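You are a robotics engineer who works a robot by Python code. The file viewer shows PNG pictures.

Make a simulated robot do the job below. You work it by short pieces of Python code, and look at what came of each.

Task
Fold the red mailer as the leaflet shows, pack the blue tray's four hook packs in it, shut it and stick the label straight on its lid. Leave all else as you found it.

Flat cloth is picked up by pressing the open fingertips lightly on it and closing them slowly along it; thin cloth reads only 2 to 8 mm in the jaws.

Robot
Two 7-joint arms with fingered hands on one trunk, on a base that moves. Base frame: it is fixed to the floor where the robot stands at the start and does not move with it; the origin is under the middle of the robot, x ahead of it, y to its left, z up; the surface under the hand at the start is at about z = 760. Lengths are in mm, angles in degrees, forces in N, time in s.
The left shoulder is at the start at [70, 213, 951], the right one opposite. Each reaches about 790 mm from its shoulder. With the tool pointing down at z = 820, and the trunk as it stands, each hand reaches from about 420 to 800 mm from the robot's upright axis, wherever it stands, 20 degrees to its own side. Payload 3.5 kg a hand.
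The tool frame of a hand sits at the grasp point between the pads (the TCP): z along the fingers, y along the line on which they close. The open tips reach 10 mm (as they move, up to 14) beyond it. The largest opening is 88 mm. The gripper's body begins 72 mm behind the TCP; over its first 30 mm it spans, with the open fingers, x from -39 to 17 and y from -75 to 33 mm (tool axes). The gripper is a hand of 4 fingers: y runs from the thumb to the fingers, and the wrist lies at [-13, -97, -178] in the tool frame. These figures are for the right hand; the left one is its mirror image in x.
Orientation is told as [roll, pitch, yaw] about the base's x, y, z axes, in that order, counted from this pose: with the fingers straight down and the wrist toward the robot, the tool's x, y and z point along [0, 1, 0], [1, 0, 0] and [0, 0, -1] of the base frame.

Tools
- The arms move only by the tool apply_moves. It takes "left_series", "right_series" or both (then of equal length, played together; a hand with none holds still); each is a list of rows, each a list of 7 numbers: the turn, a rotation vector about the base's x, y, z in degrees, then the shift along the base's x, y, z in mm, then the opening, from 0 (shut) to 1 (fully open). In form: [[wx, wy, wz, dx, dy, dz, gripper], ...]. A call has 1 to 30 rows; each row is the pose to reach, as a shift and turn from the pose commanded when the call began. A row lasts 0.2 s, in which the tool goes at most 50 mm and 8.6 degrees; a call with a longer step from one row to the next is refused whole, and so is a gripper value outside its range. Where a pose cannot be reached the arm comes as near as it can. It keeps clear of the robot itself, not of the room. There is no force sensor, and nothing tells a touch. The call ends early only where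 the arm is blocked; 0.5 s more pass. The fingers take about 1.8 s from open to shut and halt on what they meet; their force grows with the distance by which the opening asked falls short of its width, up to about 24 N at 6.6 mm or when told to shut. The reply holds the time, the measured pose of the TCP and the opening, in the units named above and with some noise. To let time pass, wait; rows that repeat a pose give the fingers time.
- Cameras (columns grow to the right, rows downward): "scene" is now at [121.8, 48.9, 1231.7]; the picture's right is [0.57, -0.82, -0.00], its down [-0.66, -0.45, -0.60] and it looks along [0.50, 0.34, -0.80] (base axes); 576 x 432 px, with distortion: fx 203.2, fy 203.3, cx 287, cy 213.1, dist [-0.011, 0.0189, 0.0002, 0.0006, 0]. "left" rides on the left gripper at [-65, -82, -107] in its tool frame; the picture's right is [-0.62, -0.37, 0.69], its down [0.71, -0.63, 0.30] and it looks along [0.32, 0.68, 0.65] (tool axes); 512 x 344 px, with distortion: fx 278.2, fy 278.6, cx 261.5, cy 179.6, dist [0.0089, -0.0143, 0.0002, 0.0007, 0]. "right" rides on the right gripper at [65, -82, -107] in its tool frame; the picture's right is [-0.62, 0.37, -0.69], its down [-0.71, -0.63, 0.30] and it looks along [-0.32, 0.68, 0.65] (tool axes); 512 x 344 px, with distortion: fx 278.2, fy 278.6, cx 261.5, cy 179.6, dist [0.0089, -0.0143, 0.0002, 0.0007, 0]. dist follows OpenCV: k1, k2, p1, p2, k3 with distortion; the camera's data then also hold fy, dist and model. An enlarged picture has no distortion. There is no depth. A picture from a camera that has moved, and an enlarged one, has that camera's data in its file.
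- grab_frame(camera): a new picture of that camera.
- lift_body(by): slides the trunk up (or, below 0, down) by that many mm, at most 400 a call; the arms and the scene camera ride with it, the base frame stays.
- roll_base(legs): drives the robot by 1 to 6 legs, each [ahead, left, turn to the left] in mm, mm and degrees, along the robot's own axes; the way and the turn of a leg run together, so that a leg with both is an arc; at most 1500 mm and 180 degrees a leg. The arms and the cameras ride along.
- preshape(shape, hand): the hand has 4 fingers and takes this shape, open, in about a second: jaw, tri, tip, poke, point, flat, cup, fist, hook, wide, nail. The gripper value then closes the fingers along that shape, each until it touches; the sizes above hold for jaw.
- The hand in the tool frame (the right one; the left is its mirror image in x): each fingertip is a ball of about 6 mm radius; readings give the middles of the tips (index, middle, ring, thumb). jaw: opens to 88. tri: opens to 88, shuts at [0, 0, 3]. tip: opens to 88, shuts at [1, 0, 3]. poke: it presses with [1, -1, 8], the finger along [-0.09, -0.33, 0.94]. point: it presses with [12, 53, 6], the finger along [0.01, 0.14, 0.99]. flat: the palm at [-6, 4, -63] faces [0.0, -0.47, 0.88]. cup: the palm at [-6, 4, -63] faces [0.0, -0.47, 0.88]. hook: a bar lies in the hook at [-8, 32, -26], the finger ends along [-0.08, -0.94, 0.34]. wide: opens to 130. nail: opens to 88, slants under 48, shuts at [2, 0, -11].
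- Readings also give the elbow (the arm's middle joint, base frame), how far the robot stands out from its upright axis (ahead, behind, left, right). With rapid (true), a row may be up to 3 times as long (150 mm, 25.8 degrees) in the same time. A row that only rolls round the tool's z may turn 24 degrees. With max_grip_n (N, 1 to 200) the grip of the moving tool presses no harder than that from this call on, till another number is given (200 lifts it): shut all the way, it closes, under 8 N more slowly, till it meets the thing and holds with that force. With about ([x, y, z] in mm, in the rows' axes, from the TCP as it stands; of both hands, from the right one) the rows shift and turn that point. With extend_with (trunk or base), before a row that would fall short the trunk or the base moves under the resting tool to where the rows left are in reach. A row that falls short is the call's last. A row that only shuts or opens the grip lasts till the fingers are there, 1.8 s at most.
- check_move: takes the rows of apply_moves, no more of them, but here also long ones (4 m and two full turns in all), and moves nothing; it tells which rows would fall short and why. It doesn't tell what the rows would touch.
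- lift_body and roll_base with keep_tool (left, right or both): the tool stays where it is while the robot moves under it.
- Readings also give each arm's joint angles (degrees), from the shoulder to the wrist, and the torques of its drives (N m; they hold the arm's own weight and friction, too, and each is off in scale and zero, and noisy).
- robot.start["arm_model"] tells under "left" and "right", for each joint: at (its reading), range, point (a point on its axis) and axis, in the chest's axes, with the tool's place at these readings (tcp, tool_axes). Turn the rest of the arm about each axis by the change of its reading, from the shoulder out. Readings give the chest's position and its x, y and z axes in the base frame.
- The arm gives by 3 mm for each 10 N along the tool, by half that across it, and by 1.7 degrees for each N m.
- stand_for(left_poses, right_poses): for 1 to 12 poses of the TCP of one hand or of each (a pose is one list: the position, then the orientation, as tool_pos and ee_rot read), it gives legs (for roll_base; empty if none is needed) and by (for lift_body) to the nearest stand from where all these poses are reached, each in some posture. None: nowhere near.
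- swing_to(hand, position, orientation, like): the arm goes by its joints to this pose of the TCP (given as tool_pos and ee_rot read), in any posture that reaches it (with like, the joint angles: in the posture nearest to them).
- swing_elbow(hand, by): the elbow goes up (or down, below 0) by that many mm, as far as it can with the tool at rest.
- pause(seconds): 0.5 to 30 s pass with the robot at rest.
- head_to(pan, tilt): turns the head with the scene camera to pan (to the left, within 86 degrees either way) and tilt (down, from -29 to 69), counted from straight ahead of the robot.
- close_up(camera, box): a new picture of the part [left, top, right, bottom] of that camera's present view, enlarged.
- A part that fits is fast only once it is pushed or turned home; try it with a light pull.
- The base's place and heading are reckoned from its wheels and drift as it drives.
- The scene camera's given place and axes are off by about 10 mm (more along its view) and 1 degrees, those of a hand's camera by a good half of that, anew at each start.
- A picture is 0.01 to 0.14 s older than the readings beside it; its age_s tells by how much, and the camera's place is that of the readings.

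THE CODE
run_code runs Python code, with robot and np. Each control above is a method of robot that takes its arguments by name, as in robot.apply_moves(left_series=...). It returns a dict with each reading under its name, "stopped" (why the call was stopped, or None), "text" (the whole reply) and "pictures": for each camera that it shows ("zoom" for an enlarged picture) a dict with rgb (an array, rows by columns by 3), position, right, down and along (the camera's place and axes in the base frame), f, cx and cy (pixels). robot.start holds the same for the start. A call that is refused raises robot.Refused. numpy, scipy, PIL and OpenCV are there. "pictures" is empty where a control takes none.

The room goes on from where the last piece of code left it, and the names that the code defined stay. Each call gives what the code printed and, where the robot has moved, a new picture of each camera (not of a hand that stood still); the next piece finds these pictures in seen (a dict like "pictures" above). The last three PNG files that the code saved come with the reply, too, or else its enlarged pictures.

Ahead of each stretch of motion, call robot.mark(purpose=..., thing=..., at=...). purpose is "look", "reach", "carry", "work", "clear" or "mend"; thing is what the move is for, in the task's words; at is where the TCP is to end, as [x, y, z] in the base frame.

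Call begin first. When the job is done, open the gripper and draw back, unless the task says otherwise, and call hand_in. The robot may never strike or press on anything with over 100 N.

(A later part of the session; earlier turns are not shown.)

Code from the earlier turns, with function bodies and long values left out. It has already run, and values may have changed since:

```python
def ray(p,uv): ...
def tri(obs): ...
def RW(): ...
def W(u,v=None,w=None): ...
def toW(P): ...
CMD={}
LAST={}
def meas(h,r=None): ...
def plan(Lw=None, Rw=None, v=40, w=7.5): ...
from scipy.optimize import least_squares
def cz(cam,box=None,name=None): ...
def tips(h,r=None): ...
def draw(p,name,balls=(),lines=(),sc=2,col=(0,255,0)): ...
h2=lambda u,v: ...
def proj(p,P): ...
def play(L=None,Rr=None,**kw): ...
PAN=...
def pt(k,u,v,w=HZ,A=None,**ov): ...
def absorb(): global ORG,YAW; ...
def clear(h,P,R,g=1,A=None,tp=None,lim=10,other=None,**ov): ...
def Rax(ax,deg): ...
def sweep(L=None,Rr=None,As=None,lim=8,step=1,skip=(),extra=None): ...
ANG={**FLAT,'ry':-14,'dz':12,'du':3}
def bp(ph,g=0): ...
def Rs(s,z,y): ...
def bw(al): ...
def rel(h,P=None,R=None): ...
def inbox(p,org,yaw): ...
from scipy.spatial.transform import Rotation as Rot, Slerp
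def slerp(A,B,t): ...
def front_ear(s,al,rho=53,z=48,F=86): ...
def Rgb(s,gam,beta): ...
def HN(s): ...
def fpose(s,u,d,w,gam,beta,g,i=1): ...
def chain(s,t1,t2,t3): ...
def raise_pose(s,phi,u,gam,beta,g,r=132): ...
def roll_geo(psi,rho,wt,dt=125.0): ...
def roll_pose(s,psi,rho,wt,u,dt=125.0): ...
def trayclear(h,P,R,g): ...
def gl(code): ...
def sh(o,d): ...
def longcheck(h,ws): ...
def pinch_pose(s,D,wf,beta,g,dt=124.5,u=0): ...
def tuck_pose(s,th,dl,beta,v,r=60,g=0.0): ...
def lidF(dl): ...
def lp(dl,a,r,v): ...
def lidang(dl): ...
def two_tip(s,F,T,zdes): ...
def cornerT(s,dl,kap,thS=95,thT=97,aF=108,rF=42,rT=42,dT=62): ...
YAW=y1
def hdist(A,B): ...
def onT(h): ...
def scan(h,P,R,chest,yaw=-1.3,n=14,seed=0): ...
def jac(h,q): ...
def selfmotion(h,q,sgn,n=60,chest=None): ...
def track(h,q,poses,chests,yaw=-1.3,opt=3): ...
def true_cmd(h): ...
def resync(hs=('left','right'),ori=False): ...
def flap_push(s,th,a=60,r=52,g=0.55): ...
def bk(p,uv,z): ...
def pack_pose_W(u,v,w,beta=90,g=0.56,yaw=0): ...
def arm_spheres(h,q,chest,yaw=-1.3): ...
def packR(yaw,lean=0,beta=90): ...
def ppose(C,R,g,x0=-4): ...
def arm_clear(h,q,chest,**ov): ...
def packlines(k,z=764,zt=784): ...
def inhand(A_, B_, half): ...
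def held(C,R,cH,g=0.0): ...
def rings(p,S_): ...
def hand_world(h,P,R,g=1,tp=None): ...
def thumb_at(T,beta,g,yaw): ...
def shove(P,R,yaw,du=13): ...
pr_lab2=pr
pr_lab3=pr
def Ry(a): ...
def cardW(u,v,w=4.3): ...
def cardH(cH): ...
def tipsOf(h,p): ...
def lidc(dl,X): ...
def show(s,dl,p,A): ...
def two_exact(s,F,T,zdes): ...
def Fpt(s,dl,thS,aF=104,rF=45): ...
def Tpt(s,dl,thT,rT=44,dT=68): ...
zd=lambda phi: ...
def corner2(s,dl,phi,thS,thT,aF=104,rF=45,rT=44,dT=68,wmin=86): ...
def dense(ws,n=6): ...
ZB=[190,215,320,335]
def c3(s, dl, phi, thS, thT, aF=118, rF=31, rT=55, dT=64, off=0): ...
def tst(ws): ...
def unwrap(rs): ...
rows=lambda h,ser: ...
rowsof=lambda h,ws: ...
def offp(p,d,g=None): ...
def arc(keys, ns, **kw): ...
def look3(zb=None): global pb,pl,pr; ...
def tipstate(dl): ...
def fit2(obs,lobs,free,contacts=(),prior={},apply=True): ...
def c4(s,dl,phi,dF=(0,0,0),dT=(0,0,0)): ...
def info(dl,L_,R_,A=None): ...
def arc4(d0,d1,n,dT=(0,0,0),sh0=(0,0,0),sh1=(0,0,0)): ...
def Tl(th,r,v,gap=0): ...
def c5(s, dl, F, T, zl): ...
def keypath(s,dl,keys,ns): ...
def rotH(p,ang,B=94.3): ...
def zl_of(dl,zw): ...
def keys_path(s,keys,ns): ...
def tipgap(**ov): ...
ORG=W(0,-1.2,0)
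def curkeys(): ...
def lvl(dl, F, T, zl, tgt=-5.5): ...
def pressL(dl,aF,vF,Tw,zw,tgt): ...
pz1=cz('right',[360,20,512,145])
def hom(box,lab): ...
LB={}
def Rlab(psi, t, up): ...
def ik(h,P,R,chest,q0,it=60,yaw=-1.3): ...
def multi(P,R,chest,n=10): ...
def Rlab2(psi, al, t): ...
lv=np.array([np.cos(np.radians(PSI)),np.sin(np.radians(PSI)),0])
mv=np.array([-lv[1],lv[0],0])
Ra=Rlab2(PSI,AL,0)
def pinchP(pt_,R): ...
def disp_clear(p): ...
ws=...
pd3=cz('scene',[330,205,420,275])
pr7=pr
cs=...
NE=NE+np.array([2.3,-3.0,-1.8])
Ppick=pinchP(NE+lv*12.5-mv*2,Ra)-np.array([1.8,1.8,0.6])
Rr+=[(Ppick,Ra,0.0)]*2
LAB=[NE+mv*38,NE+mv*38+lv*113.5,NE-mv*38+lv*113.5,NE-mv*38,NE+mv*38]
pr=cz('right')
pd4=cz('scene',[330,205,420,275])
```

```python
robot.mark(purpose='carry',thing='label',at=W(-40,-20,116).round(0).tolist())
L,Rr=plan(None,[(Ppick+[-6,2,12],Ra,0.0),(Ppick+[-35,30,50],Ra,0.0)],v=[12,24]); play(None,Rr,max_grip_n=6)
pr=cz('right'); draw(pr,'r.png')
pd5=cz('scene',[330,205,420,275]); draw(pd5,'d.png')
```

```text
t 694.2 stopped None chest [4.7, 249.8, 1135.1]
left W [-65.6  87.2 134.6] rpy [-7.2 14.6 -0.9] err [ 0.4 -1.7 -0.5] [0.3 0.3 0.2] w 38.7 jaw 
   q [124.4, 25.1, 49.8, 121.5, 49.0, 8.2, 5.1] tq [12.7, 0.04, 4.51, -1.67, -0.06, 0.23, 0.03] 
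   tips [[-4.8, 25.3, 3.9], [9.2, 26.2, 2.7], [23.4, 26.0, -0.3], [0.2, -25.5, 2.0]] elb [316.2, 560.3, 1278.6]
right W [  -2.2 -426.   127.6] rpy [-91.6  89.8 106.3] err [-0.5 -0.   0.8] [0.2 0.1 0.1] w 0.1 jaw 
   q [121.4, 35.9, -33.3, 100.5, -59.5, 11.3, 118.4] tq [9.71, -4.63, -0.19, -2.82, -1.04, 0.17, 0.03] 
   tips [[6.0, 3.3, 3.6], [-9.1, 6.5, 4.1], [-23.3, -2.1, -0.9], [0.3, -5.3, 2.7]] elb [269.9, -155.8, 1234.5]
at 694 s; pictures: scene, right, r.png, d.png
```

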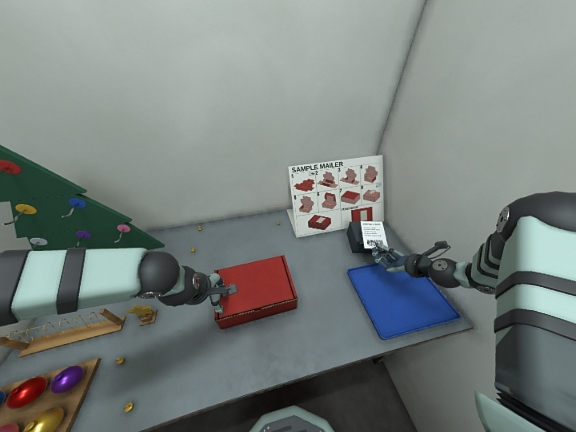

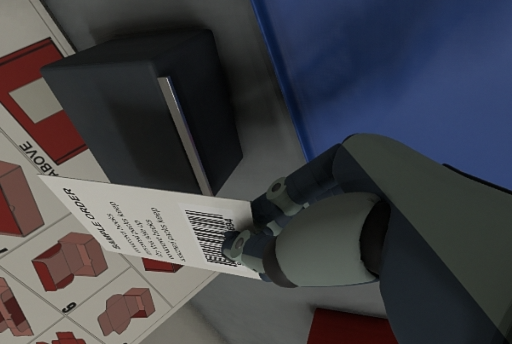

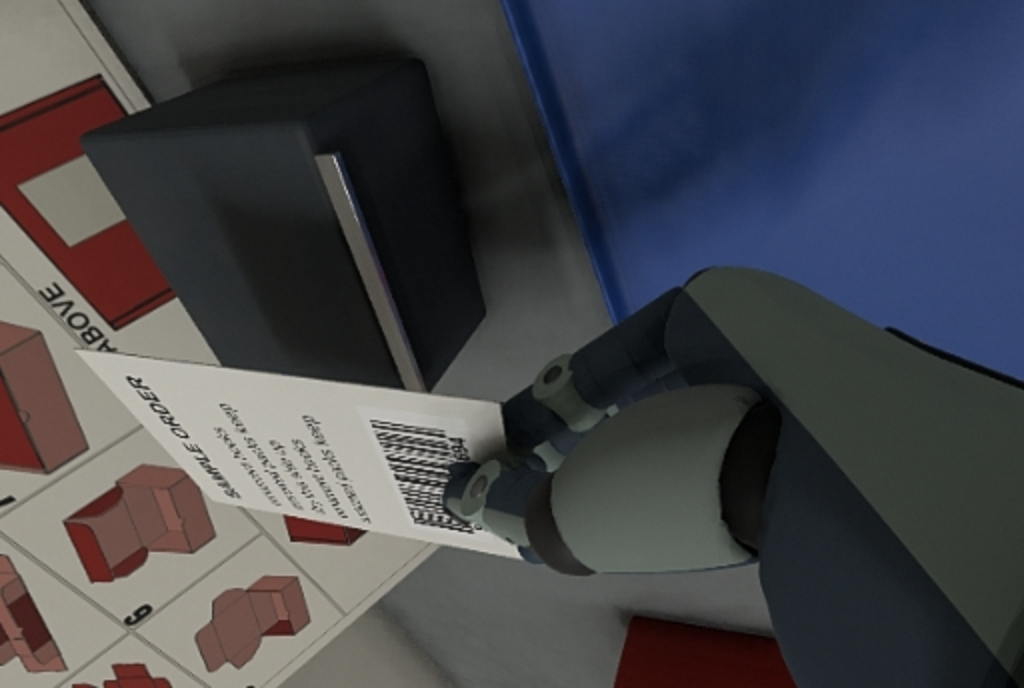

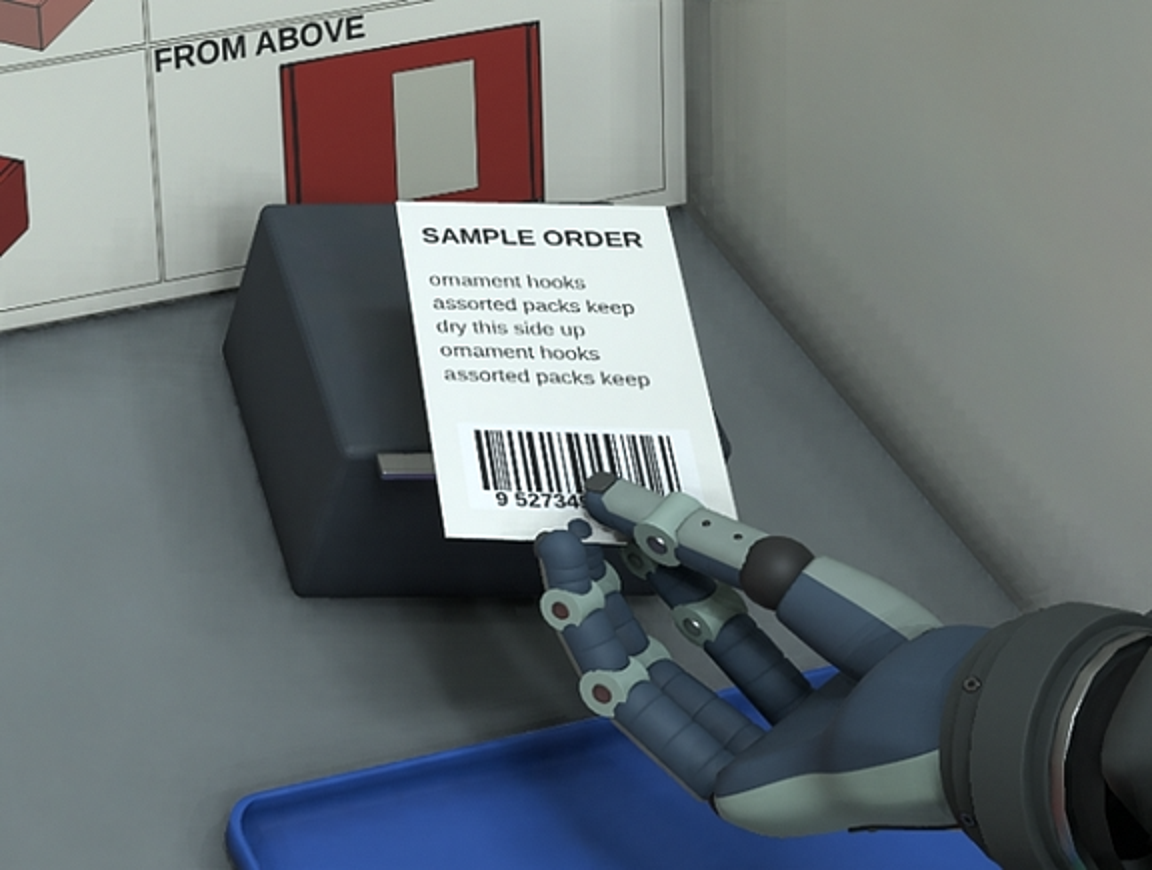

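```python
LC={'FL':(57,38,0),'FR':(57,-38,0),'NR':(-57,-38,0),'NL':(-57,38,0)}
def fitlab(obs,x0,lobs=()):
    def f(x):
        R=Rot.from_euler('xyz',x[3:],degrees=True).as_matrix(); o=[]
        for p,uv,k in obs:
            X=x[:3]+R@np.array(LC[k],float); o+=list((proj(p,X)[0]-h2(*uv))*np.linalg.norm(X-p['position'])/p['f'])
        for p,uv,k1,k2 in lobs:
            X1,X2=x[:3]+R@np.array(LC[k1],float),x[:3]+R@np.array(LC[k2],float); oo,d=ray(p,h2(*uv)); n=np.cross(d,X2-X1); o.append((X1-oo)@n/np.linalg.norm(n))
        return np.array(o)
    s=least_squares(f,x0); print('pose',s.x.round(1),'res',s.fun.round(1)); return s.x[:3],Rot.from_euler('xyz',s.x[3:],degrees=True).as_matrix()
o1=[(pr,(75,349),'FR'),(pr,(501,405),'NR'),(pr,(213,502),'FL'),(pr,(523,561),'NL')]; o2=[(pd5,(396,201),'FL'),(pd5,(667,207),'FR'),(pd5,(445,537),'NL')]
x0=np.r_[570,-180,900,0,-10,-18]
fitlab(o1,x0); Cl,Rl=fitlab(o1+o2,x0,[(pd5,(735,515),'FR','NR')])
P,R=meas('right'); cL=R.T@(Cl-P); RL=R.T@Rl
print('tips in label frame',((tips('right')-Cl)@Rl).round(1))
def handfor(C,Rlb): Rh=Rlb@RL.T; return (C-Rh@cL,Rh)
def labpose(t,far,yaw=None):
    Rlb=Rax(np.array([0,0,1.]),YAW if yaw is None else yaw)@Rax(np.array([0,1.,0]),t); return far-Rlb@np.array([57.,0,0]),Rlb
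for t_ in (10,13,16,19,22):
    Ph,Rh=handfor(*labpose(t_,W(55,-18,80.5))); print(t_,toW(Ph).round(1),clear('right',Ph,Rh,0,lim=20),robot.check_move(right_series=rowsof('right',[(np.array([490,20,930.]),slerp(R,Rh,0.5),0),(Ph+[0,0,30],Rh,0),(Ph,Rh,0)]))['text'][:90])
```

```text
pose [ 566.2 -183.3  895.4   -4.3   -8.5  -19.6] res [ 0.2  0.1 -0.3  0.1 -0.3 -0.1  0.4 -0. ]
pose [ 563.9 -184.   895.6   -4.8   -8.6  -19.8] res [ 0.2 -0.5  1.4  0.   0.5 -0.7  2.1 -0.3  0.1 -1.3 -0.5 -1.3 -0.  -1.6
 -0.5]
tips in label frame [[-41.7  -8.2  -6.4]
 [-51.2   4.   -7.1]
 [-62.5  11.    3.9]
 [-44.6  -5.1   3.1]]
10 [-48.4 -24.2  96.8] {'F:tip': -9, 'F:finger': -9, 'F:palm': 6, 'lid:tip': -9, 'lid:finger': -5, 'lid:palm': 11, 'T:tip': -9, 'T:finger': -7, 'T:palm': 11} every row is in reach
right fingertips at the last pose, as now bent (base frame): [[469.0
13 [-47.5 -24.2 102.2] {'F:tip': -8, 'F:finger': -8, 'F:palm': 11, 'lid:tip': -9, 'lid:finger': -9, 'lid:palm': 15, 'T:tip': -6, 'T:finger': -6, 'T:palm': 15} every row is in reach
right fingertips at the last pose, as now bent (base frame): [[469.0
16 [-46.2 -24.2 107.5] {'F:tip': -2, 'F:finger': -2, 'F:palm': 17, 'lid:tip': -4, 'lid:finger': -4, 'T:tip': -2, 'T:finger': -2} every row is in reach
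right fingertips at the last pose, as now bent (base frame): [[470.0
19 [-44.6 -24.2 112.8] {'F:tip': 5, 'F:finger': 5, 'lid:tip': 3, 'lid:finger': 3, 'T:tip': 4, 'T:finger': 4} every row is in reach
right fingertips at the last pose, as now bent (base frame): [[472.0
22 [-42.8 -24.2 117.9] {'F:tip': 13, 'F:finger': 13, 'lid:tip': 10, 'lid:finger': 10, 'T:tip': 11, 'T:finger': 11} every row is in reach
right fingertips at the last pose, as now bent (base frame): [[473.0
at 694 s; pictures: scene
```

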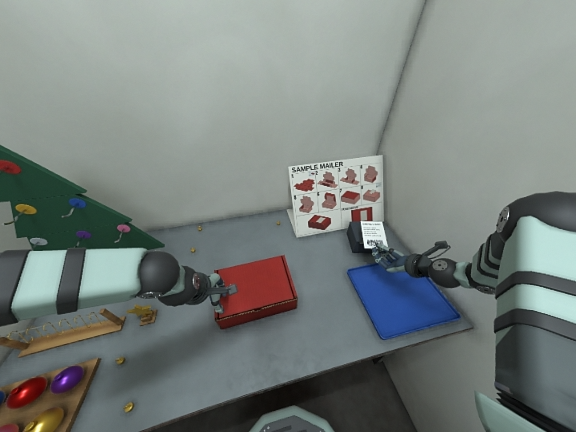

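```python
FAR=W(55.5,-17.7,81.7); TT=20
Ph,Rh=handfor(*labpose(TT,FAR)); r0=tuple(CMD['right'])
ws=[(np.array([492,10,915.]),slerp(r0[1],Rh,0.5),0.0),(Ph+[0,-35,30],slerp(r0[1],Rh,0.95),0.0),(Ph+[0,0,9],Rh,0.0)]
L,Rr=plan(None,ws,v=[38,38,18],w=6); sweep(None,Rr,lim=20)
def labpts(P,R): return np.array([P+R@(cL+RL@np.array(LC[k],float)) for k in('NL','FL','FR','NR','NL')])
print([labpts(p[0],p[1])[:,2].min().round(0) for p in Rr])
t=play(None,Rr,check=True)['text']; assert t.startswith('every row')
play(None,Rr)
TG=[W(55.5,20.3,81.6),W(55.5,-55.7,81.6),W(-58.5,-55.7,80),W(-58.5,20.3,80),W(55.5,20.3,81.6)]
pb=cz('scene',ZB); draw(pb,'b.png'); pr=cz('right'); draw(pr,'r.png',lines=[TG]); pl=cz('left'); draw(pl,'l.png',lines=[TG])
```

```text
13 rows; closest (mm,row): {'r F:tip': (18, 12), 'r F:finger': (18, 12), 'r lid:tip': (16, 12), 'r lid:finger': (16, 12), 'r T:tip': (16, 12), 'r T:finger': (16, 12)}
[np.float64(889.0), np.float64(896.0), np.float64(902.0), np.float64(902.0), np.float64(903.0), np.float64(897.0), np.float64(891.0), np.float64(885.0), np.float64(879.0), np.float64(873.0), np.float64(866.0), np.float64(858.0), np.float64(850.0)]
every row is in reach
right fingertips at the last pose, as now bent (base frame): [[473.0, 226.0, 878.0], [463.0, 238.0, 881.0], [456.0, 244.0, 896.0], [472.0, 229.0, 888.0]]
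t 697.9 stopped None chest [5.2, 250.9, 1137.8]
left W [-64.4  87.3 135.5] rpy [-7.3 14.7 -0.9] err [ 1.6 -1.7  0.4] [0.2 0.4 0.2] w 38.7 jaw 
   q [124.2, 25.0, 49.7, 121.6, 48.9, 8.5, 5.1] tq [12.26, -0.25, 4.24, -1.73, -0.16, 0.26, 0.01] 
   tips [[-4.8, 25.3, 3.9], [9.2, 26.2, 2.7], [23.4, 26.0, -0.3], [0.2, -25.5, 2.0]] elb [315.8, 560.3, 1276.3]
right W [-43.9 -24.1 123.5] rpy [-48.5  60.8 169.7] err [-0.3 -0.2 -1.2] [ 0.   0.1 -0.2] w 0.1 jaw 
   q [130.1, -6.8, 4.8, 119.5, -33.3, 10.7, 157.5] tq [10.99, 2.11, 0.12, -1.92, -0.8, 0.16, 0.0] 
   tips [[6.0, 3.3, 3.6], [-8.9, 4.4, 3.1], [-23.3, -2.1, -0.9], [0.3, -5.3, 2.7]] elb [309.3, 66.0, 1302.5]
at 698 s; pictures: scene, right, b.png, r.png, l.png
```

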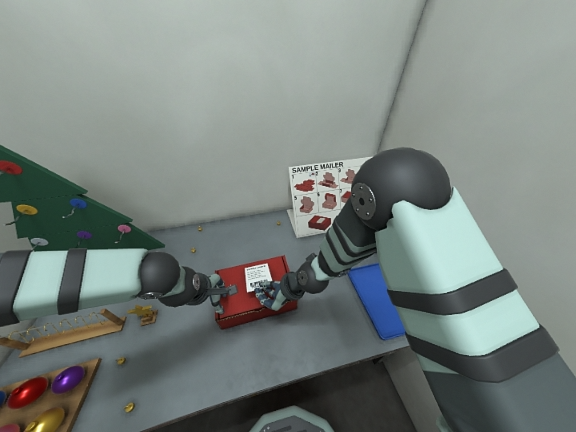

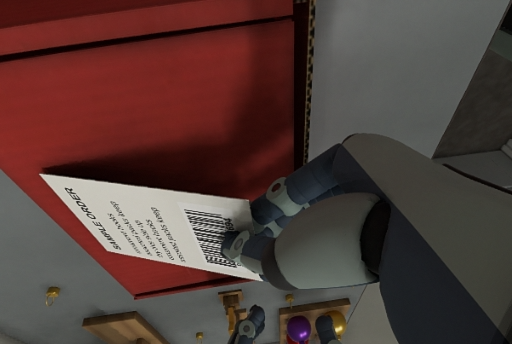

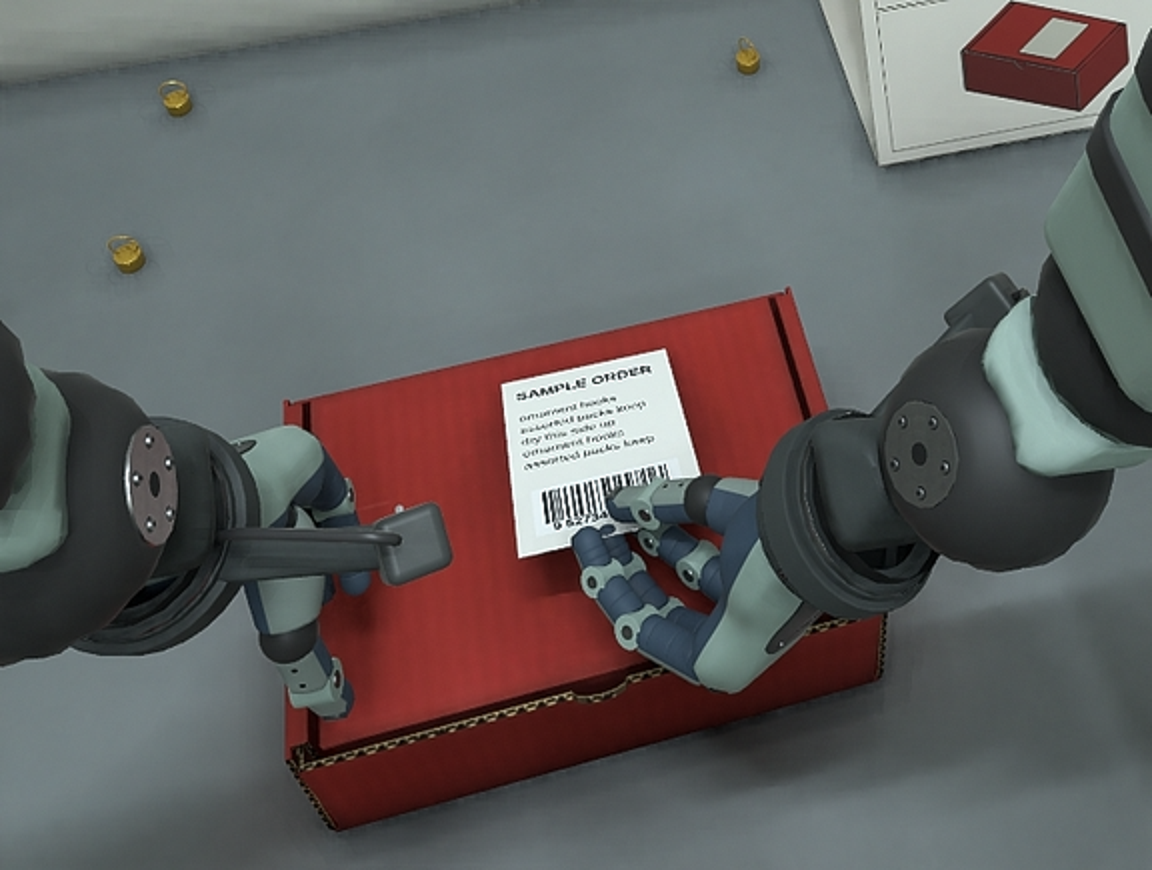

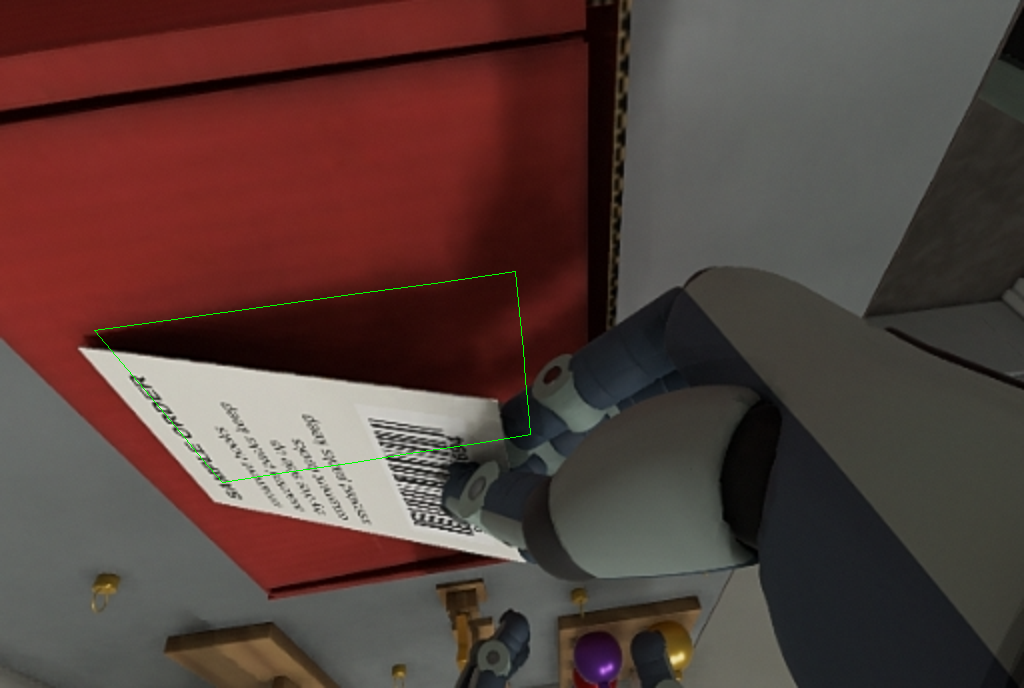

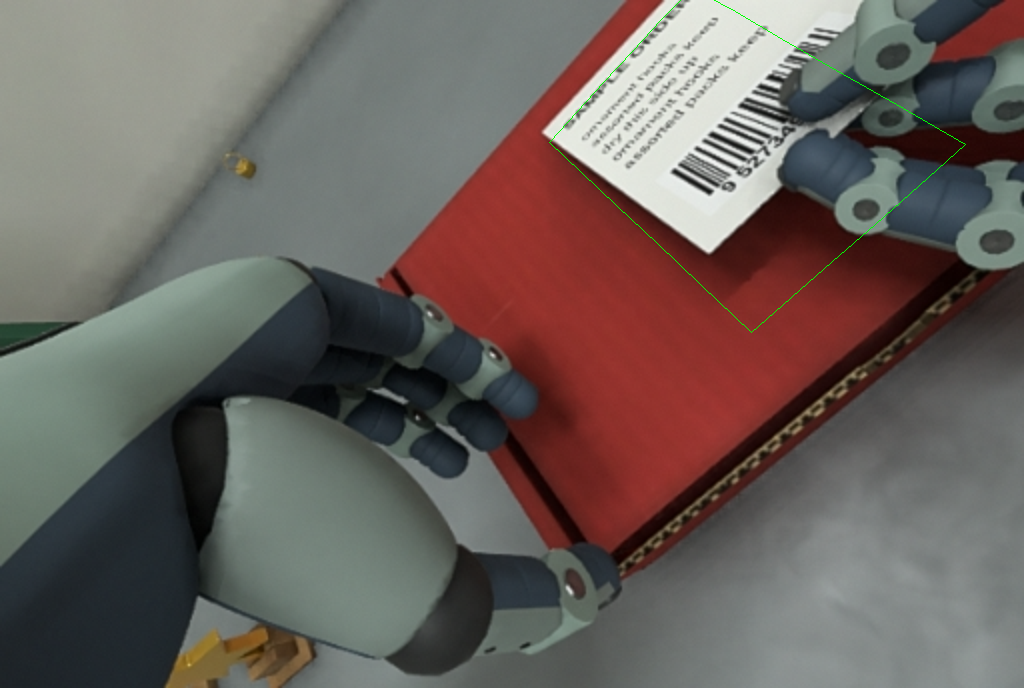

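```python
obs=[(pb,(310,401),'lid',(158,108.5,0)),(pb,(769,296),'lid',(158,-108.5,0)),(pb,(318,750),'lid',(312.7,108.5,0.5)),(pb,(858,601),'lid',(312.7,-108.5,0.5)),(pr,(587,41),'lid',(312.7,-108.5,0.5)),(pl,(398,263),'lid',(158,108.5,0))]
lobs=[(pr,(5,124),'lid',(160,-108.5,0.3),(310,-108.5,0.3)),(pr,(589,330),'lid',(313,100,0.7),(313,-100,0.7)),(pr,(2,338),'lid',(157,100,0.5),(157,-100,0.5)),(pr,(200,525),'lid',(157,100,0.5),(157,-100,0.5)),
(pl,(620,2),'lid',(157,100,0.5),(157,-100,0.5)),(pl,(700,468),'lid',(313,100,0.7),(313,-100,0.7)),(pl,(900,304),'lid',(313,100,0.7),(313,-100,0.7))]
fit2(obs,lobs,['du','dv','rz','lid']); absorb(); print(ORG,YAW,'dl',ANG['lid']-90+ANG['B'])
print('lid corners',[pt('lid',*c,0).round(1) for c in PAN['lid'][3]])
o1=[(pr,(78,348),'FR'),(pr,(498,402),'NR'),(pr,(215,502),'FL'),(pr,(525,563),'NL')]; o2=[(pb,(501,383),'FL'),(pb,(665,349),'FR'),(pb,(519,558),'NL')]; o3=[(pl,(542,132),'FL'),(pl,(710,253),'NL')]
x0=np.r_[W(0,-18,108),0,20,YAW]
for o in (o1,o1+o2+o3):
    Cl,Rl=fitlab(o,x0); print('  corners',[toW(Cl+Rl@np.array(LC[k],float)).round(1).tolist() for k in LC],'rel rpy',Rot.from_matrix(RW().T@Rl).as_euler('xyz',degrees=True).round(1))
# same-picture comparison in the scene camera
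a,b=bk(pb,(310,401),841.4),bk(pb,(769,296),841.4); c,d=bk(pb,(501,383),849),bk(pb,(665,349),849); e,f_=bk(pb,(318,750),839.5),bk(pb,(858,601),839.5)
print([np.degrees(np.arctan2((q-p_)[1],(q-p_)[0])).round(2) for p_,q in((a,b),(e,f_),(c,d),(e,a),(f_,b))])
```

```text
{'du': 0.1, 'dv': -1.6, 'rz': 0.6, 'lid': 88.9} 
res [ 0.1 -0.8  0.3 -0.   0.8 -1.5  0.8  0.3  0.1  0.  -2.5  1.9 -0.3 -1.
  1.5  0.2  1.5  0.7 -0.2]
[511.25703382 250.37960364 759.5       ] 1.7324435628665382 dl 91.55762574901478
lid corners [array([ 75.2, 107.5,  81.9]), array([-78.7, 107.5,  77.7]), array([ -78.7, -107.5,   77.7]), array([  75.2, -107.5,   81.9])]
pose [515.2 233.4 868.    1.5  20.7   2.5] res [ 0.1 -0.1 -0.1  0.1 -0.1  0.1  0.1 -0.1]
  corners [[56.6, 21.6, 89.3], [57.0, -54.4, 87.5], [-49.7, -55.8, 127.7], [-50.0, 20.2, 129.6]] rel rpy [ 1.5 20.7  0.8]
pose [514.7 233.7 867.6   1.2  20.5   2.4] res [ 0.9 -0.   0.4 -0.1  0.8 -0.3  0.7 -0.8  0.6 -0.2  0.5 -1.3  0.9 -0.8
 -1.1  0.2 -1.4  0. ]
  corners [[56.2, 21.9, 88.9], [56.5, -54.1, 87.4], [-50.3, -55.4, 127.3], [-50.6, 20.6, 128.8]] rel rpy [ 1.2 20.5  0.7]
[np.float64(-88.04), np.float64(-87.87), np.float64(-89.69), np.float64(1.72), np.float64(1.44)]
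at 698 s; pictures: none, as the robot has not moved
```

```python
P,R,g=CMD['right']; Fm=Cl+Rl@np.array([57.,0,0]); Ft=W(55.3,-17.7,80.6)
Q=Rax(RW()[:,0],-1.2); Pn=Ft+Q@(P-Fm); Rn=Q@R; print((Pn-P).round(1))
err=meas('right')[0]-P
print(clear('right',Pn+err,Rn,0,lim=12),clear('right',Pn+err,Rn,0.09,lim=12),[clear('right',Pn+err+RW()@np.array([-d,0,d*0.08]),Rn,0.09,lim=12) for d in(10,20,35)])
L,Rr=plan(None,[(Pn,Rn,0.0)],v=4); t=play(None,Rr,check=True)['text']; assert t.startswith('every row')
play(None,Rr)
pb=cz('scene',[235,250,290,305]); draw(pb,'b.png'); pr=cz('right'); draw(pr,'r.png'); pl=cz('left'); draw(pl,'l.png')
```

```text
[-1.  -0.9 -7.4]
{'F:tip': 9, 'F:finger': 9, 'lid:tip': 12, 'lid:finger': 12} {'F:tip': 7, 'F:finger': 7, 'lid:tip': 9, 'lid:finger': 9, 'T:tip': 9, 'T:finger': 9} [{'F:tip': 6, 'F:finger': 6, 'lid:tip': 11, 'lid:finger': 11, 'T:tip': 11, 'T:finger': 11}, {'F:tip': 9, 'F:finger': 10}, {}]
every row is in reach
right fingertips at the last pose, as now bent (base frame): [[472.0, 225.0, 871.0], [462.0, 236.0, 875.0], [455.0, 244.0, 888.0], [471.0, 228.0, 880.0]]
t 698.8 stopped None chest [5.0, 251.1, 1137.8]
left W [-63.8  89.6 135.5] rpy [-7.3 14.6 -1.4] err [ 1.5 -1.6  0.4] [0.2 0.3 0.2] w 38.7 jaw 
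   q [124.2, 25.0, 49.7, 121.6, 48.9, 8.5, 5.1] tq [12.14, -0.49, 4.36, -1.91, -0.15, 0.29, -0.01] 
   tips [[-4.8, 25.3, 3.9], [9.2, 26.2, 2.7], [23.4, 26.0, -0.3], [0.2, -25.5, 2.0]] elb [315.8, 560.3, 1276.3]
right W [-45.1 -22.  116.4] rpy [-46.6  61.1 171.1] err [-0.2  0.7 -0.9] [ 0.3 -0.   0.1] w 0.1 jaw 
   q [129.3, -7.6, 5.0, 119.4, -32.3, 11.7, 157.7] tq [11.68, 1.4, 0.68, -2.37, -0.57, 0.12, 0.07] 
   tips [[6.0, 3.3, 3.6], [-8.9, 4.4, 3.1], [-23.3, -2.1, -0.9], [0.3, -5.3, 2.7]] elb [313.1, 70.6, 1299.5]
at 699 s; pictures: scene, right, b.png, r.png, l.png
```

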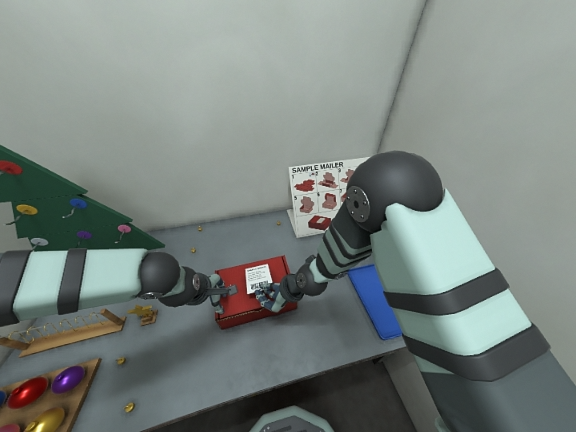

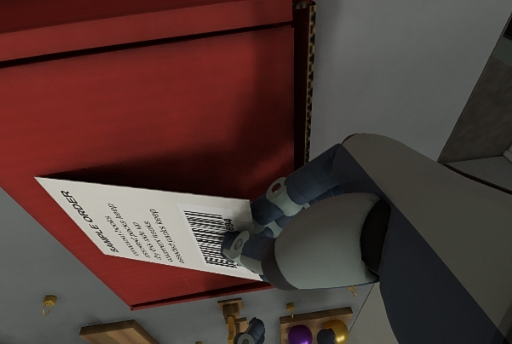

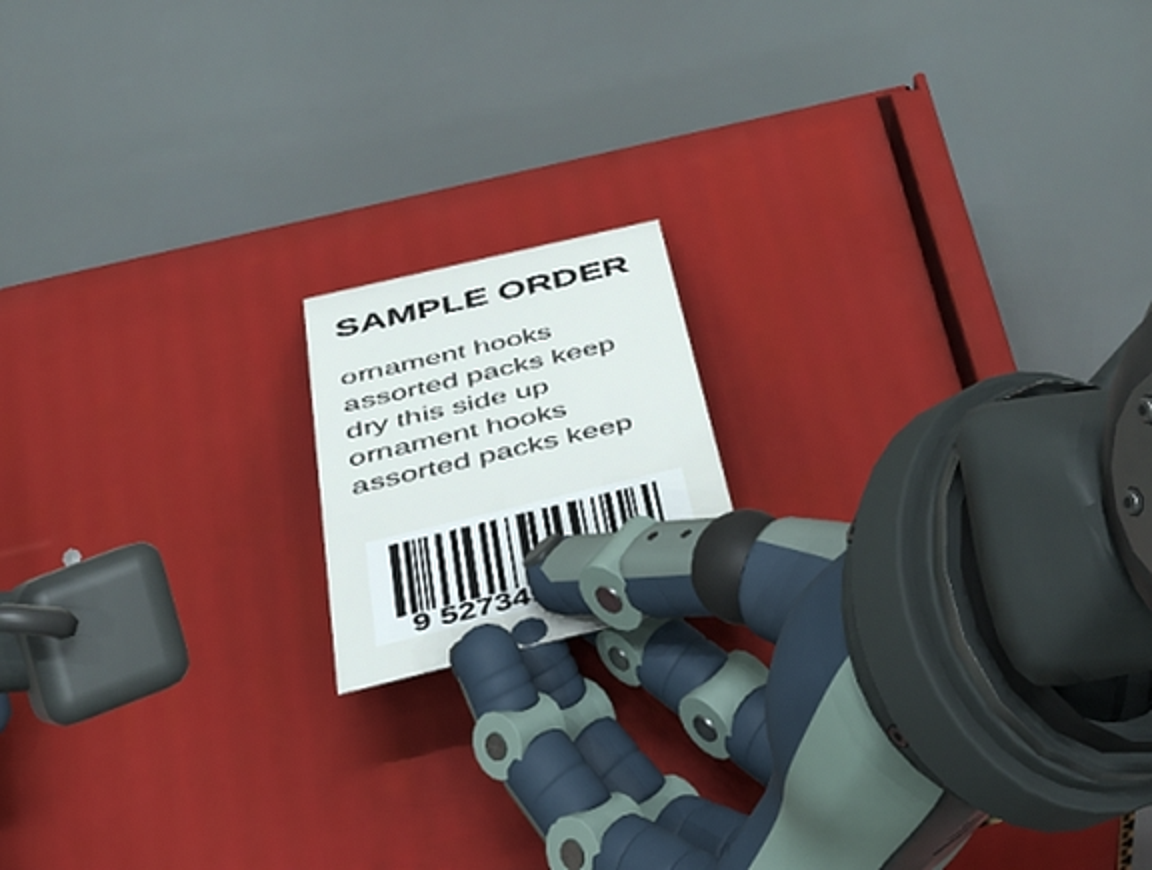

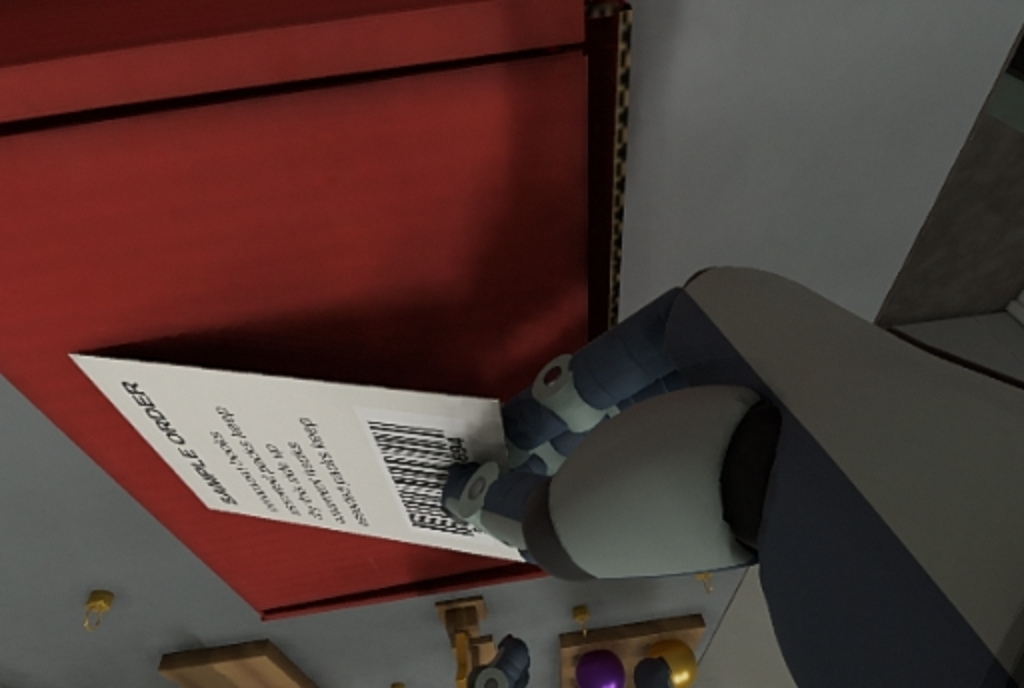

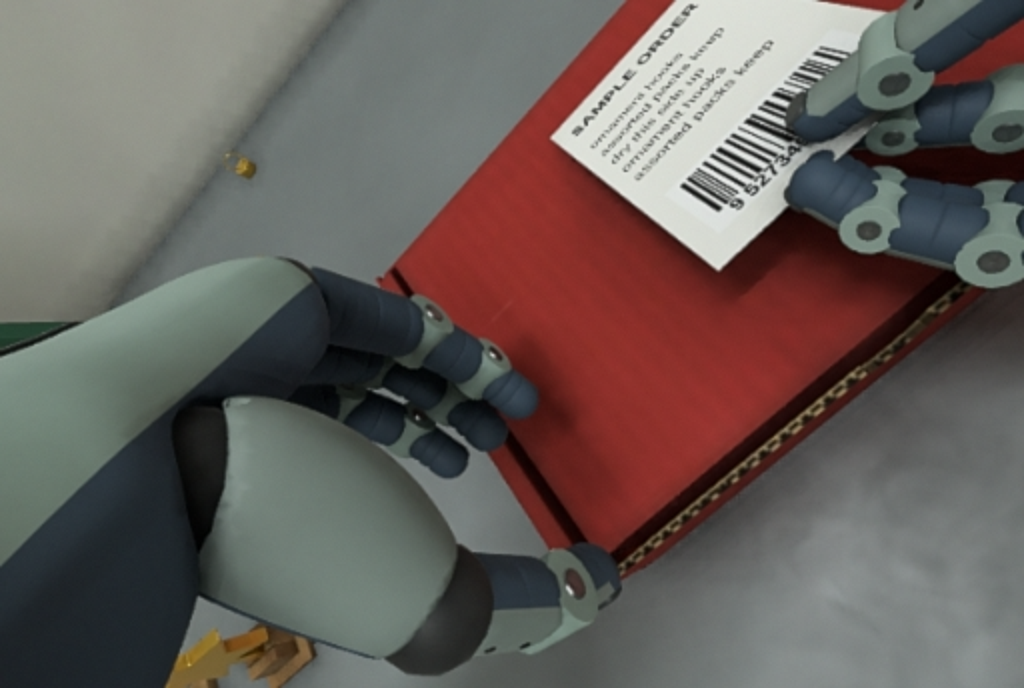

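```python
robot.mark(purpose='clear',thing='label',at=(Pn+RW()@np.array([-45,0,4])).round(0).tolist())
Rr=[(Pn,Rn,0.1)]+[(Pn+RW()@np.array([-d,0,z]),Rn,0.1) for d,z in[(6,0),(13,0),(20,0),(30,1),(45,4)]]
t=play(None,Rr,check=True)['text']; assert t.startswith('every row')
play(None,Rr)
pb=cz('scene',ZB); draw(pb,'b.png'); pr=cz('right'); draw(pr,'r.png'); pl=cz('left'); draw(pl,'l.png')
```

```text
every row is in reach
right fingertips at the last pose, as now bent (base frame): [[427.0, 224.0, 875.0], [417.0, 235.0, 879.0], [410.0, 242.0, 892.0], [426.0, 227.0, 884.0]]
t 701.2 stopped None chest [4.7, 249.7, 1138.0]
left W [-64.1  89.6 135.7] rpy [-7.3 14.6 -1.4] err [ 1.2 -1.6  0.6] [0.2 0.3 0.2] w 38.7 jaw 
   q [124.2, 25.0, 49.7, 121.5, 48.9, 8.5, 5.1] tq [11.57, -0.29, 4.21, -2.31, -0.14, 0.25, -0.07] 
   tips [[-4.8, 25.3, 3.9], [9.2, 26.2, 2.7], [23.4, 26.0, -0.3], [0.2, -25.5, 2.0]] elb [319.2, 559.5, 1282.4]
right W [-90.7 -21.5 123.2] rpy [-46.4  61.2 171.2] err [-0.8  1.2  1.9] [ 0.2 -0.1 -0. ] w 8.8 jaw 
   q [132.2, -7.4, 6.2, 129.9, -32.6, 18.4, 154.0] tq [10.19, 2.41, 0.0, -2.08, -0.77, 0.07, -0.03] 
   tips [[4.7, 11.2, 4.4], [-9.7, 9.8, 3.5], [-22.5, 10.6, 0.3], [0.9, -11.2, 2.3]] elb [301.6, 70.8, 1311.8]
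at 701 s; pictures: scene, right, b.png, r.png, l.png
```

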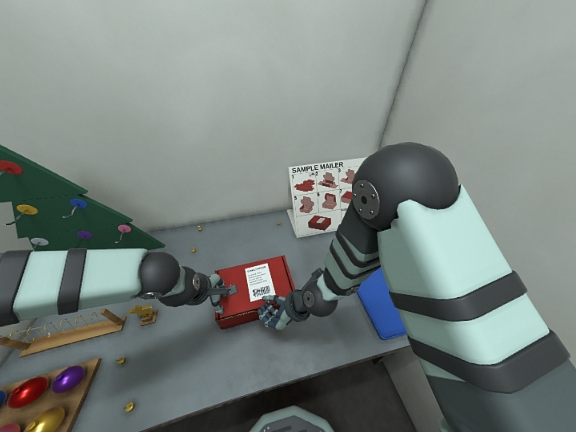

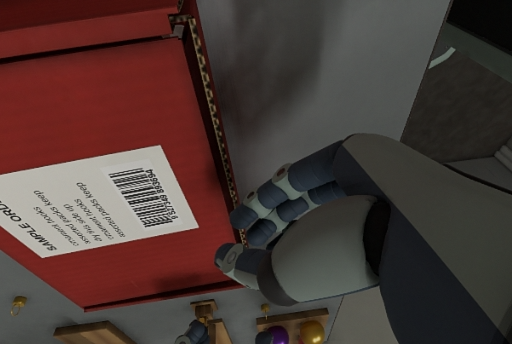

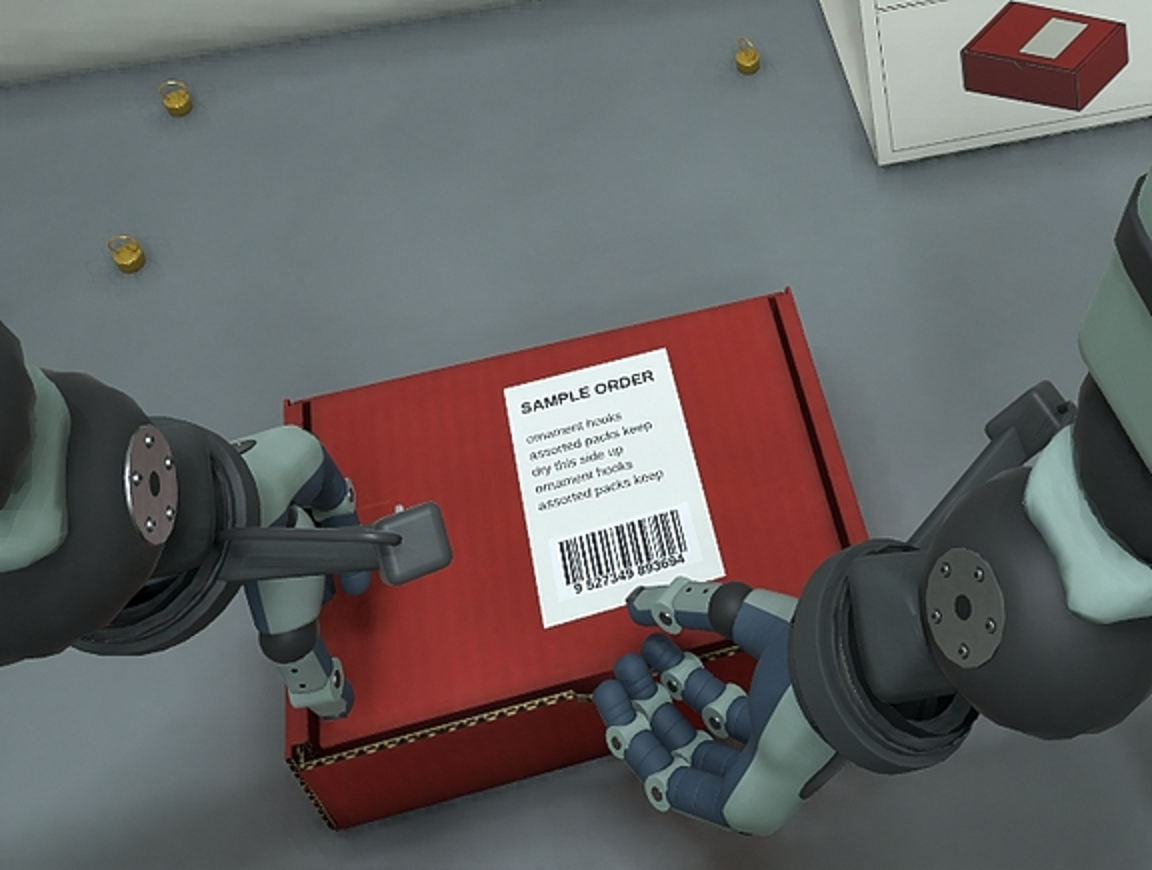

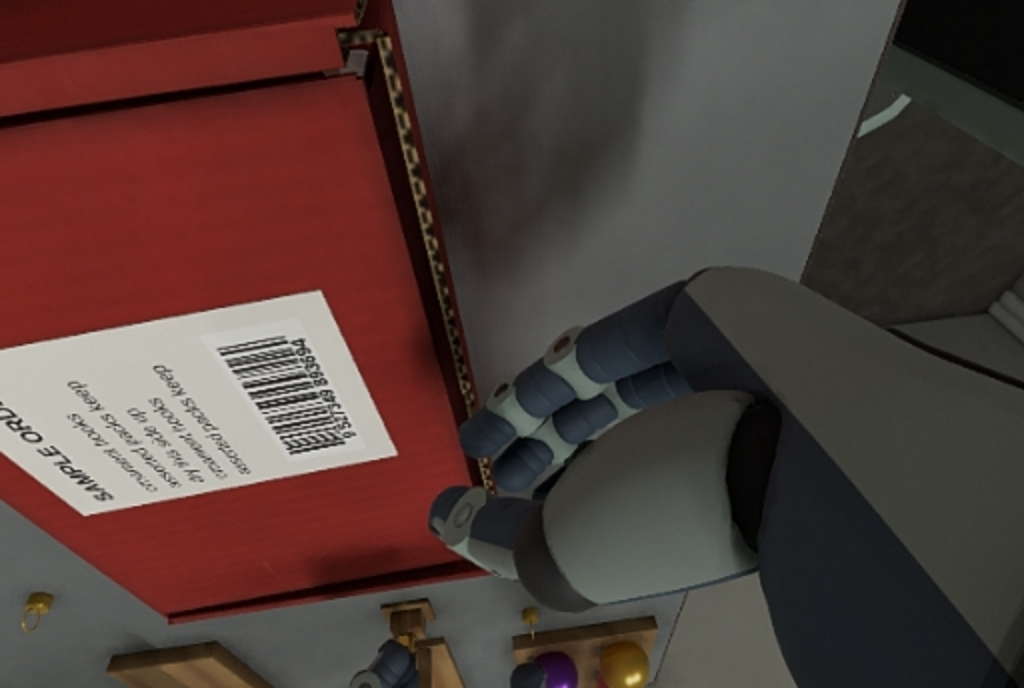

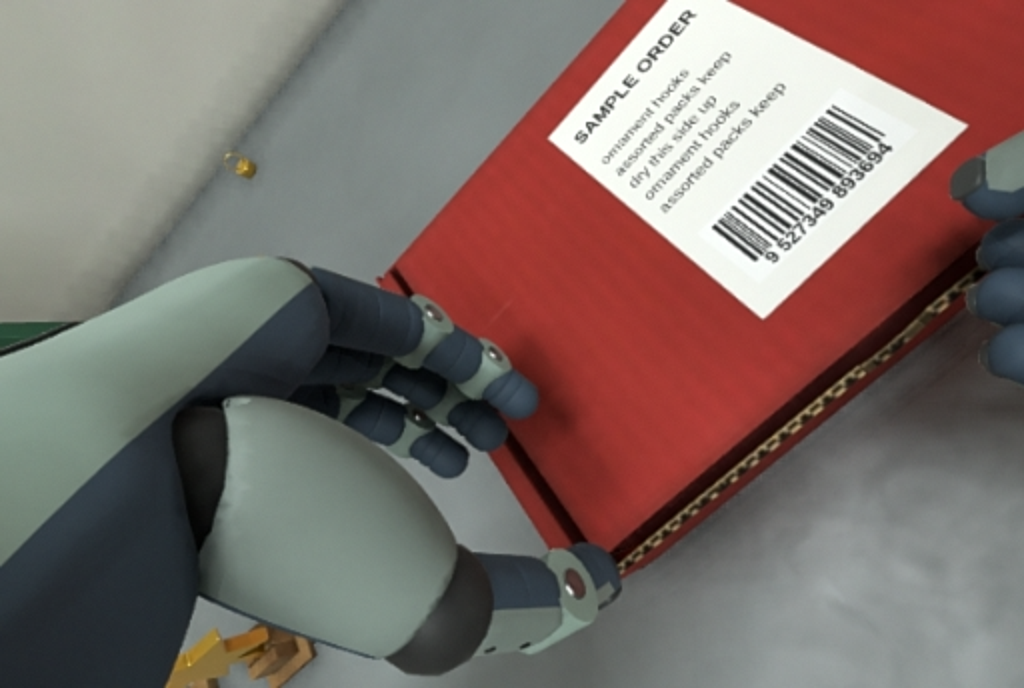

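```python
def lidh(u): return 81.9-(75.2-u)*0.0272+0.3
def onlid(p,uv):
    z=840
    for i in range(3): X=toW(bk(p,uv,z)); z=759.5+lidh(X[0])
    return X[:2]
def labmeas(p,uvs):
    q={k:onlid(p,uv) for k,uv in uvs.items()}; out=[]
    for a,b,o in [('NL','FL',0),('NR','FR',0),('FR','FL',90),('NR','NL',90)]:
        if a in q and b in q: d=q[b]-q[a]; out.append((a+b,round(np.degrees(np.arctan2(d[1],d[0]))-o,2),round(np.linalg.norm(d),1)))
    print({k:v.round(1).tolist() for k,v in q.items()},out)
labmeas(pb,dict(FL=(504,389),FR=(666,348),NR=(725,576),NL=(545,629)))
labmeas(pb,dict(FL=(310,401),FR=(769,296),NR=(858,601),NL=(318,750)))
labmeas(pr,dict(FL=(84,516),NR=(320,290),NL=(398,455)))
labmeas(pr,dict(FR=(0,129),NR=(361,79)))
labmeas(pl,dict(FL=(547,138),NR=(968,126),NL=(762,319)))
```

```text
{'FL': [57.2, 22.1], 'FR': [59.2, -54.2], 'NR': [-55.1, -57.0], 'NL': [-57.6, 18.7]} [('NLFL', np.float64(1.73), np.float64(114.8)), ('NRFR', np.float64(1.38), np.float64(114.4)), ('FRFL', np.float64(1.53), np.float64(76.4)), ('NRNL', np.float64(1.87), np.float64(75.7))]
{'FL': [74.0, 108.7], 'FR': [74.9, -108.2], 'NR': [-79.6, -107.7], 'NL': [-81.1, 109.2]} [('NLFL', np.float64(-0.19), np.float64(155.1)), ('NRFR', np.float64(-0.17), np.float64(154.5)), ('FRFL', np.float64(0.23), np.float64(216.8)), ('NRNL', np.float64(0.39), np.float64(216.9))]
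{'FL': [59.9, 24.8], 'NR': [-53.0, -56.6], 'NL': [-55.6, 20.4]} [('NLFL', np.float64(2.15), np.float64(115.6)), ('NRNL', np.float64(1.96), np.float64(77.1))]
{'FR': [-5.2, -107.3], 'NR': [-78.4, -106.9]} [('NRFR', np.float64(-0.3), np.float64(73.2))]
{'FL': [57.8, 20.9], 'NR': [-55.6, -59.0], 'NL': [-57.5, 17.4]} [('NLFL', np.float64(1.75), np.float64(115.3)), ('NRNL', np.float64(1.43), np.float64(76.4))]
at 701 s; pictures: none, as the robot has not moved
```

```python
l0=tuple(CMD['left']); r0=tuple(CMD['right']); Rp_=Rax(RW()[:,0],1.0)@l0[1]
tl=np.array(LAST['r']['left_fingertips']); print('tips about TCP',((tl@Rp_.T)@RW()).round(1))
offm=(Rp_@tl[1]); eL=np.array([1.2,-1.6,0.6])*0+RW()@np.array([0.5,0.5,0.5])
def pressat(u,v,h): return (W(u,v,lidh(u)+6.6+h)-offm-eL,Rp_,l0[2])
Rrest=slerp(r0[1],packR(10,0,70),0.45)
wsR=[(r0[0]+RW()@np.array([-12,-70,22]),slerp(r0[1],Rrest,0.25),0.45),(W(-105,-215,170),slerp(r0[1],Rrest,0.8),0.9),(W(-105,-260,178),Rrest,1.0),(None,None,1.0)]
wsL=[(l0[0]+(pressat(1,-17.6,30)[0]-l0[0])*0.15,l0[1],l0[2]),pressat(-3,-8,22),pressat(1,-17.6,5),pressat(1,-17.6,-4)]
L,Rr=plan(wsL,wsR,v=[30,42,22,5],w=8.2); sweep(L,Rr,lim=20)
print(min(hdist(hand_world('left',*a),hand_world('right',*b)) for a,b in zip(L,Rr)))
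t=play(L,Rr,check=True)['text']
qR=np.array(LAST['r']['right_joint angles']); ch=np.array(LAST['r']['chest position']); qL=np.array(LAST['r']['left_joint angles'])
trR=track('right',qR,[p[:2] for p in Rr],[ch]*len(Rr)); trL=track('left',qL,[p[:2] for p in L],[ch]*len(L))
print(trR[-1][0].round(0),trR[-1][1].round(0),trL[-1][0].round(0),trL[-1][1].round(0),min(hdist(arm_spheres('left',a[0],ch),arm_spheres('right',b[0],ch)) for a,b in zip(trL,trR)))
```

```text
tips about TCP [[ 23.6  -5.8  -9.5]
 [ 24.7   8.2 -10.1]
 [ 25.2  22.6  -8.7]
 [-25.2   0.6   4.3]]
14 rows; closest (mm,row): {'l lid:tip': (-5, 13), 'l lid:finger': (19, 13)}
101.18504307433003
every row is in reach
left fingertips at the last pose, as now bent (base frame): [[512.0, 218.0, 842.0], [512.0, 232.0, 841.0], [513.0, 246.0, 842.0], [463.0, 223.0, 856.0]]
right fingertips at the last pose, as now bent (base frame): [[424.0, -17.0, 930.0], [410.0, -18.0, 926.0], [398.0, -23.0, 921.0], [411.0, -3.0, 943.0]]
[151.   6. -25. 135. -23.   3.  59.] [ 229.  -15. 1382.] [111.   3.  54.  96.  50.   5.   7.] [ 358.  443. 1231.] 194.2204444434616
at 701 s; pictures: scene
```

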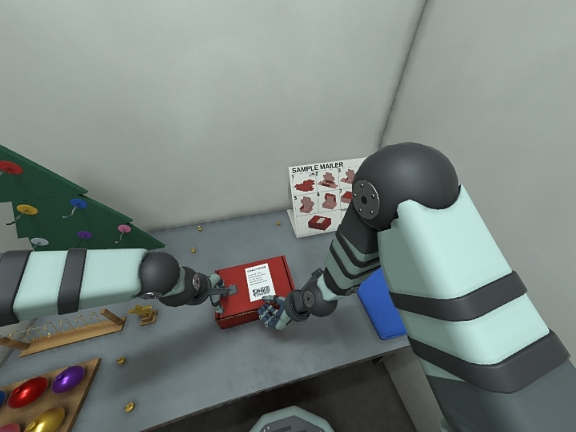

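```python
assert t.startswith('every row')
robot.mark(purpose='work',thing='label',at=L[-1][0].round(0).tolist())
play(L+[L[-1]],Rr+[Rr[-1]]); print(toW(tips('left')).round(1),'lid',lidh(1))
pb=cz('scene',ZB); draw(pb,'b.png'); pl=cz('left'); draw(pl,'l.png')
```

```text
t 705.4 stopped None chest [3.4, 248.7, 1137.3]
left W [-22.7 -29.1  96.3] rpy [-6.1 14.  -1.2] err [ 1.4 -2.8  3.9] [ 0.4 -0.3  0.1] w 39.1 jaw 
   q [113.7, 0.9, 52.3, 96.1, 48.3, 3.7, 9.0] tq [9.47, 0.51, 2.23, -0.87, 0.26, -0.55, 0.01] 
   tips [[-6.1, 25.0, 3.0], [8.6, 24.5, 3.0], [23.4, 26.0, -0.3], [0.2, -25.5, 2.0]] elb [353.4, 436.3, 1240.4]
right W [-106.  -258.4  178.2] rpy [ 31.1  36.1 -64.6] err [-1.   1.6  0.2] [ 0.   0.3 -0.2] w 81.5 jaw 
   q [148.8, 0.0, -30.5, 135.3, -31.3, 3.3, 60.2] tq [9.18, -2.18, -1.36, -2.48, -0.33, 0.27, 0.02] 
   tips [[6.2, 48.6, 1.8], [-8.8, 50.4, 3.8], [-24.0, 50.9, 1.1], [-0.7, -50.4, 0.9]] elb [239.1, 18.9, 1377.9]
[[  0.8 -36.   88. ]
 [  0.3 -21.4  86.6]
 [  2.4  -6.3  87.9]
 [-48.  -28.6 100.5]] lid 80.18176
at 707 s; pictures: scene, right, left, b.png, l.png
```

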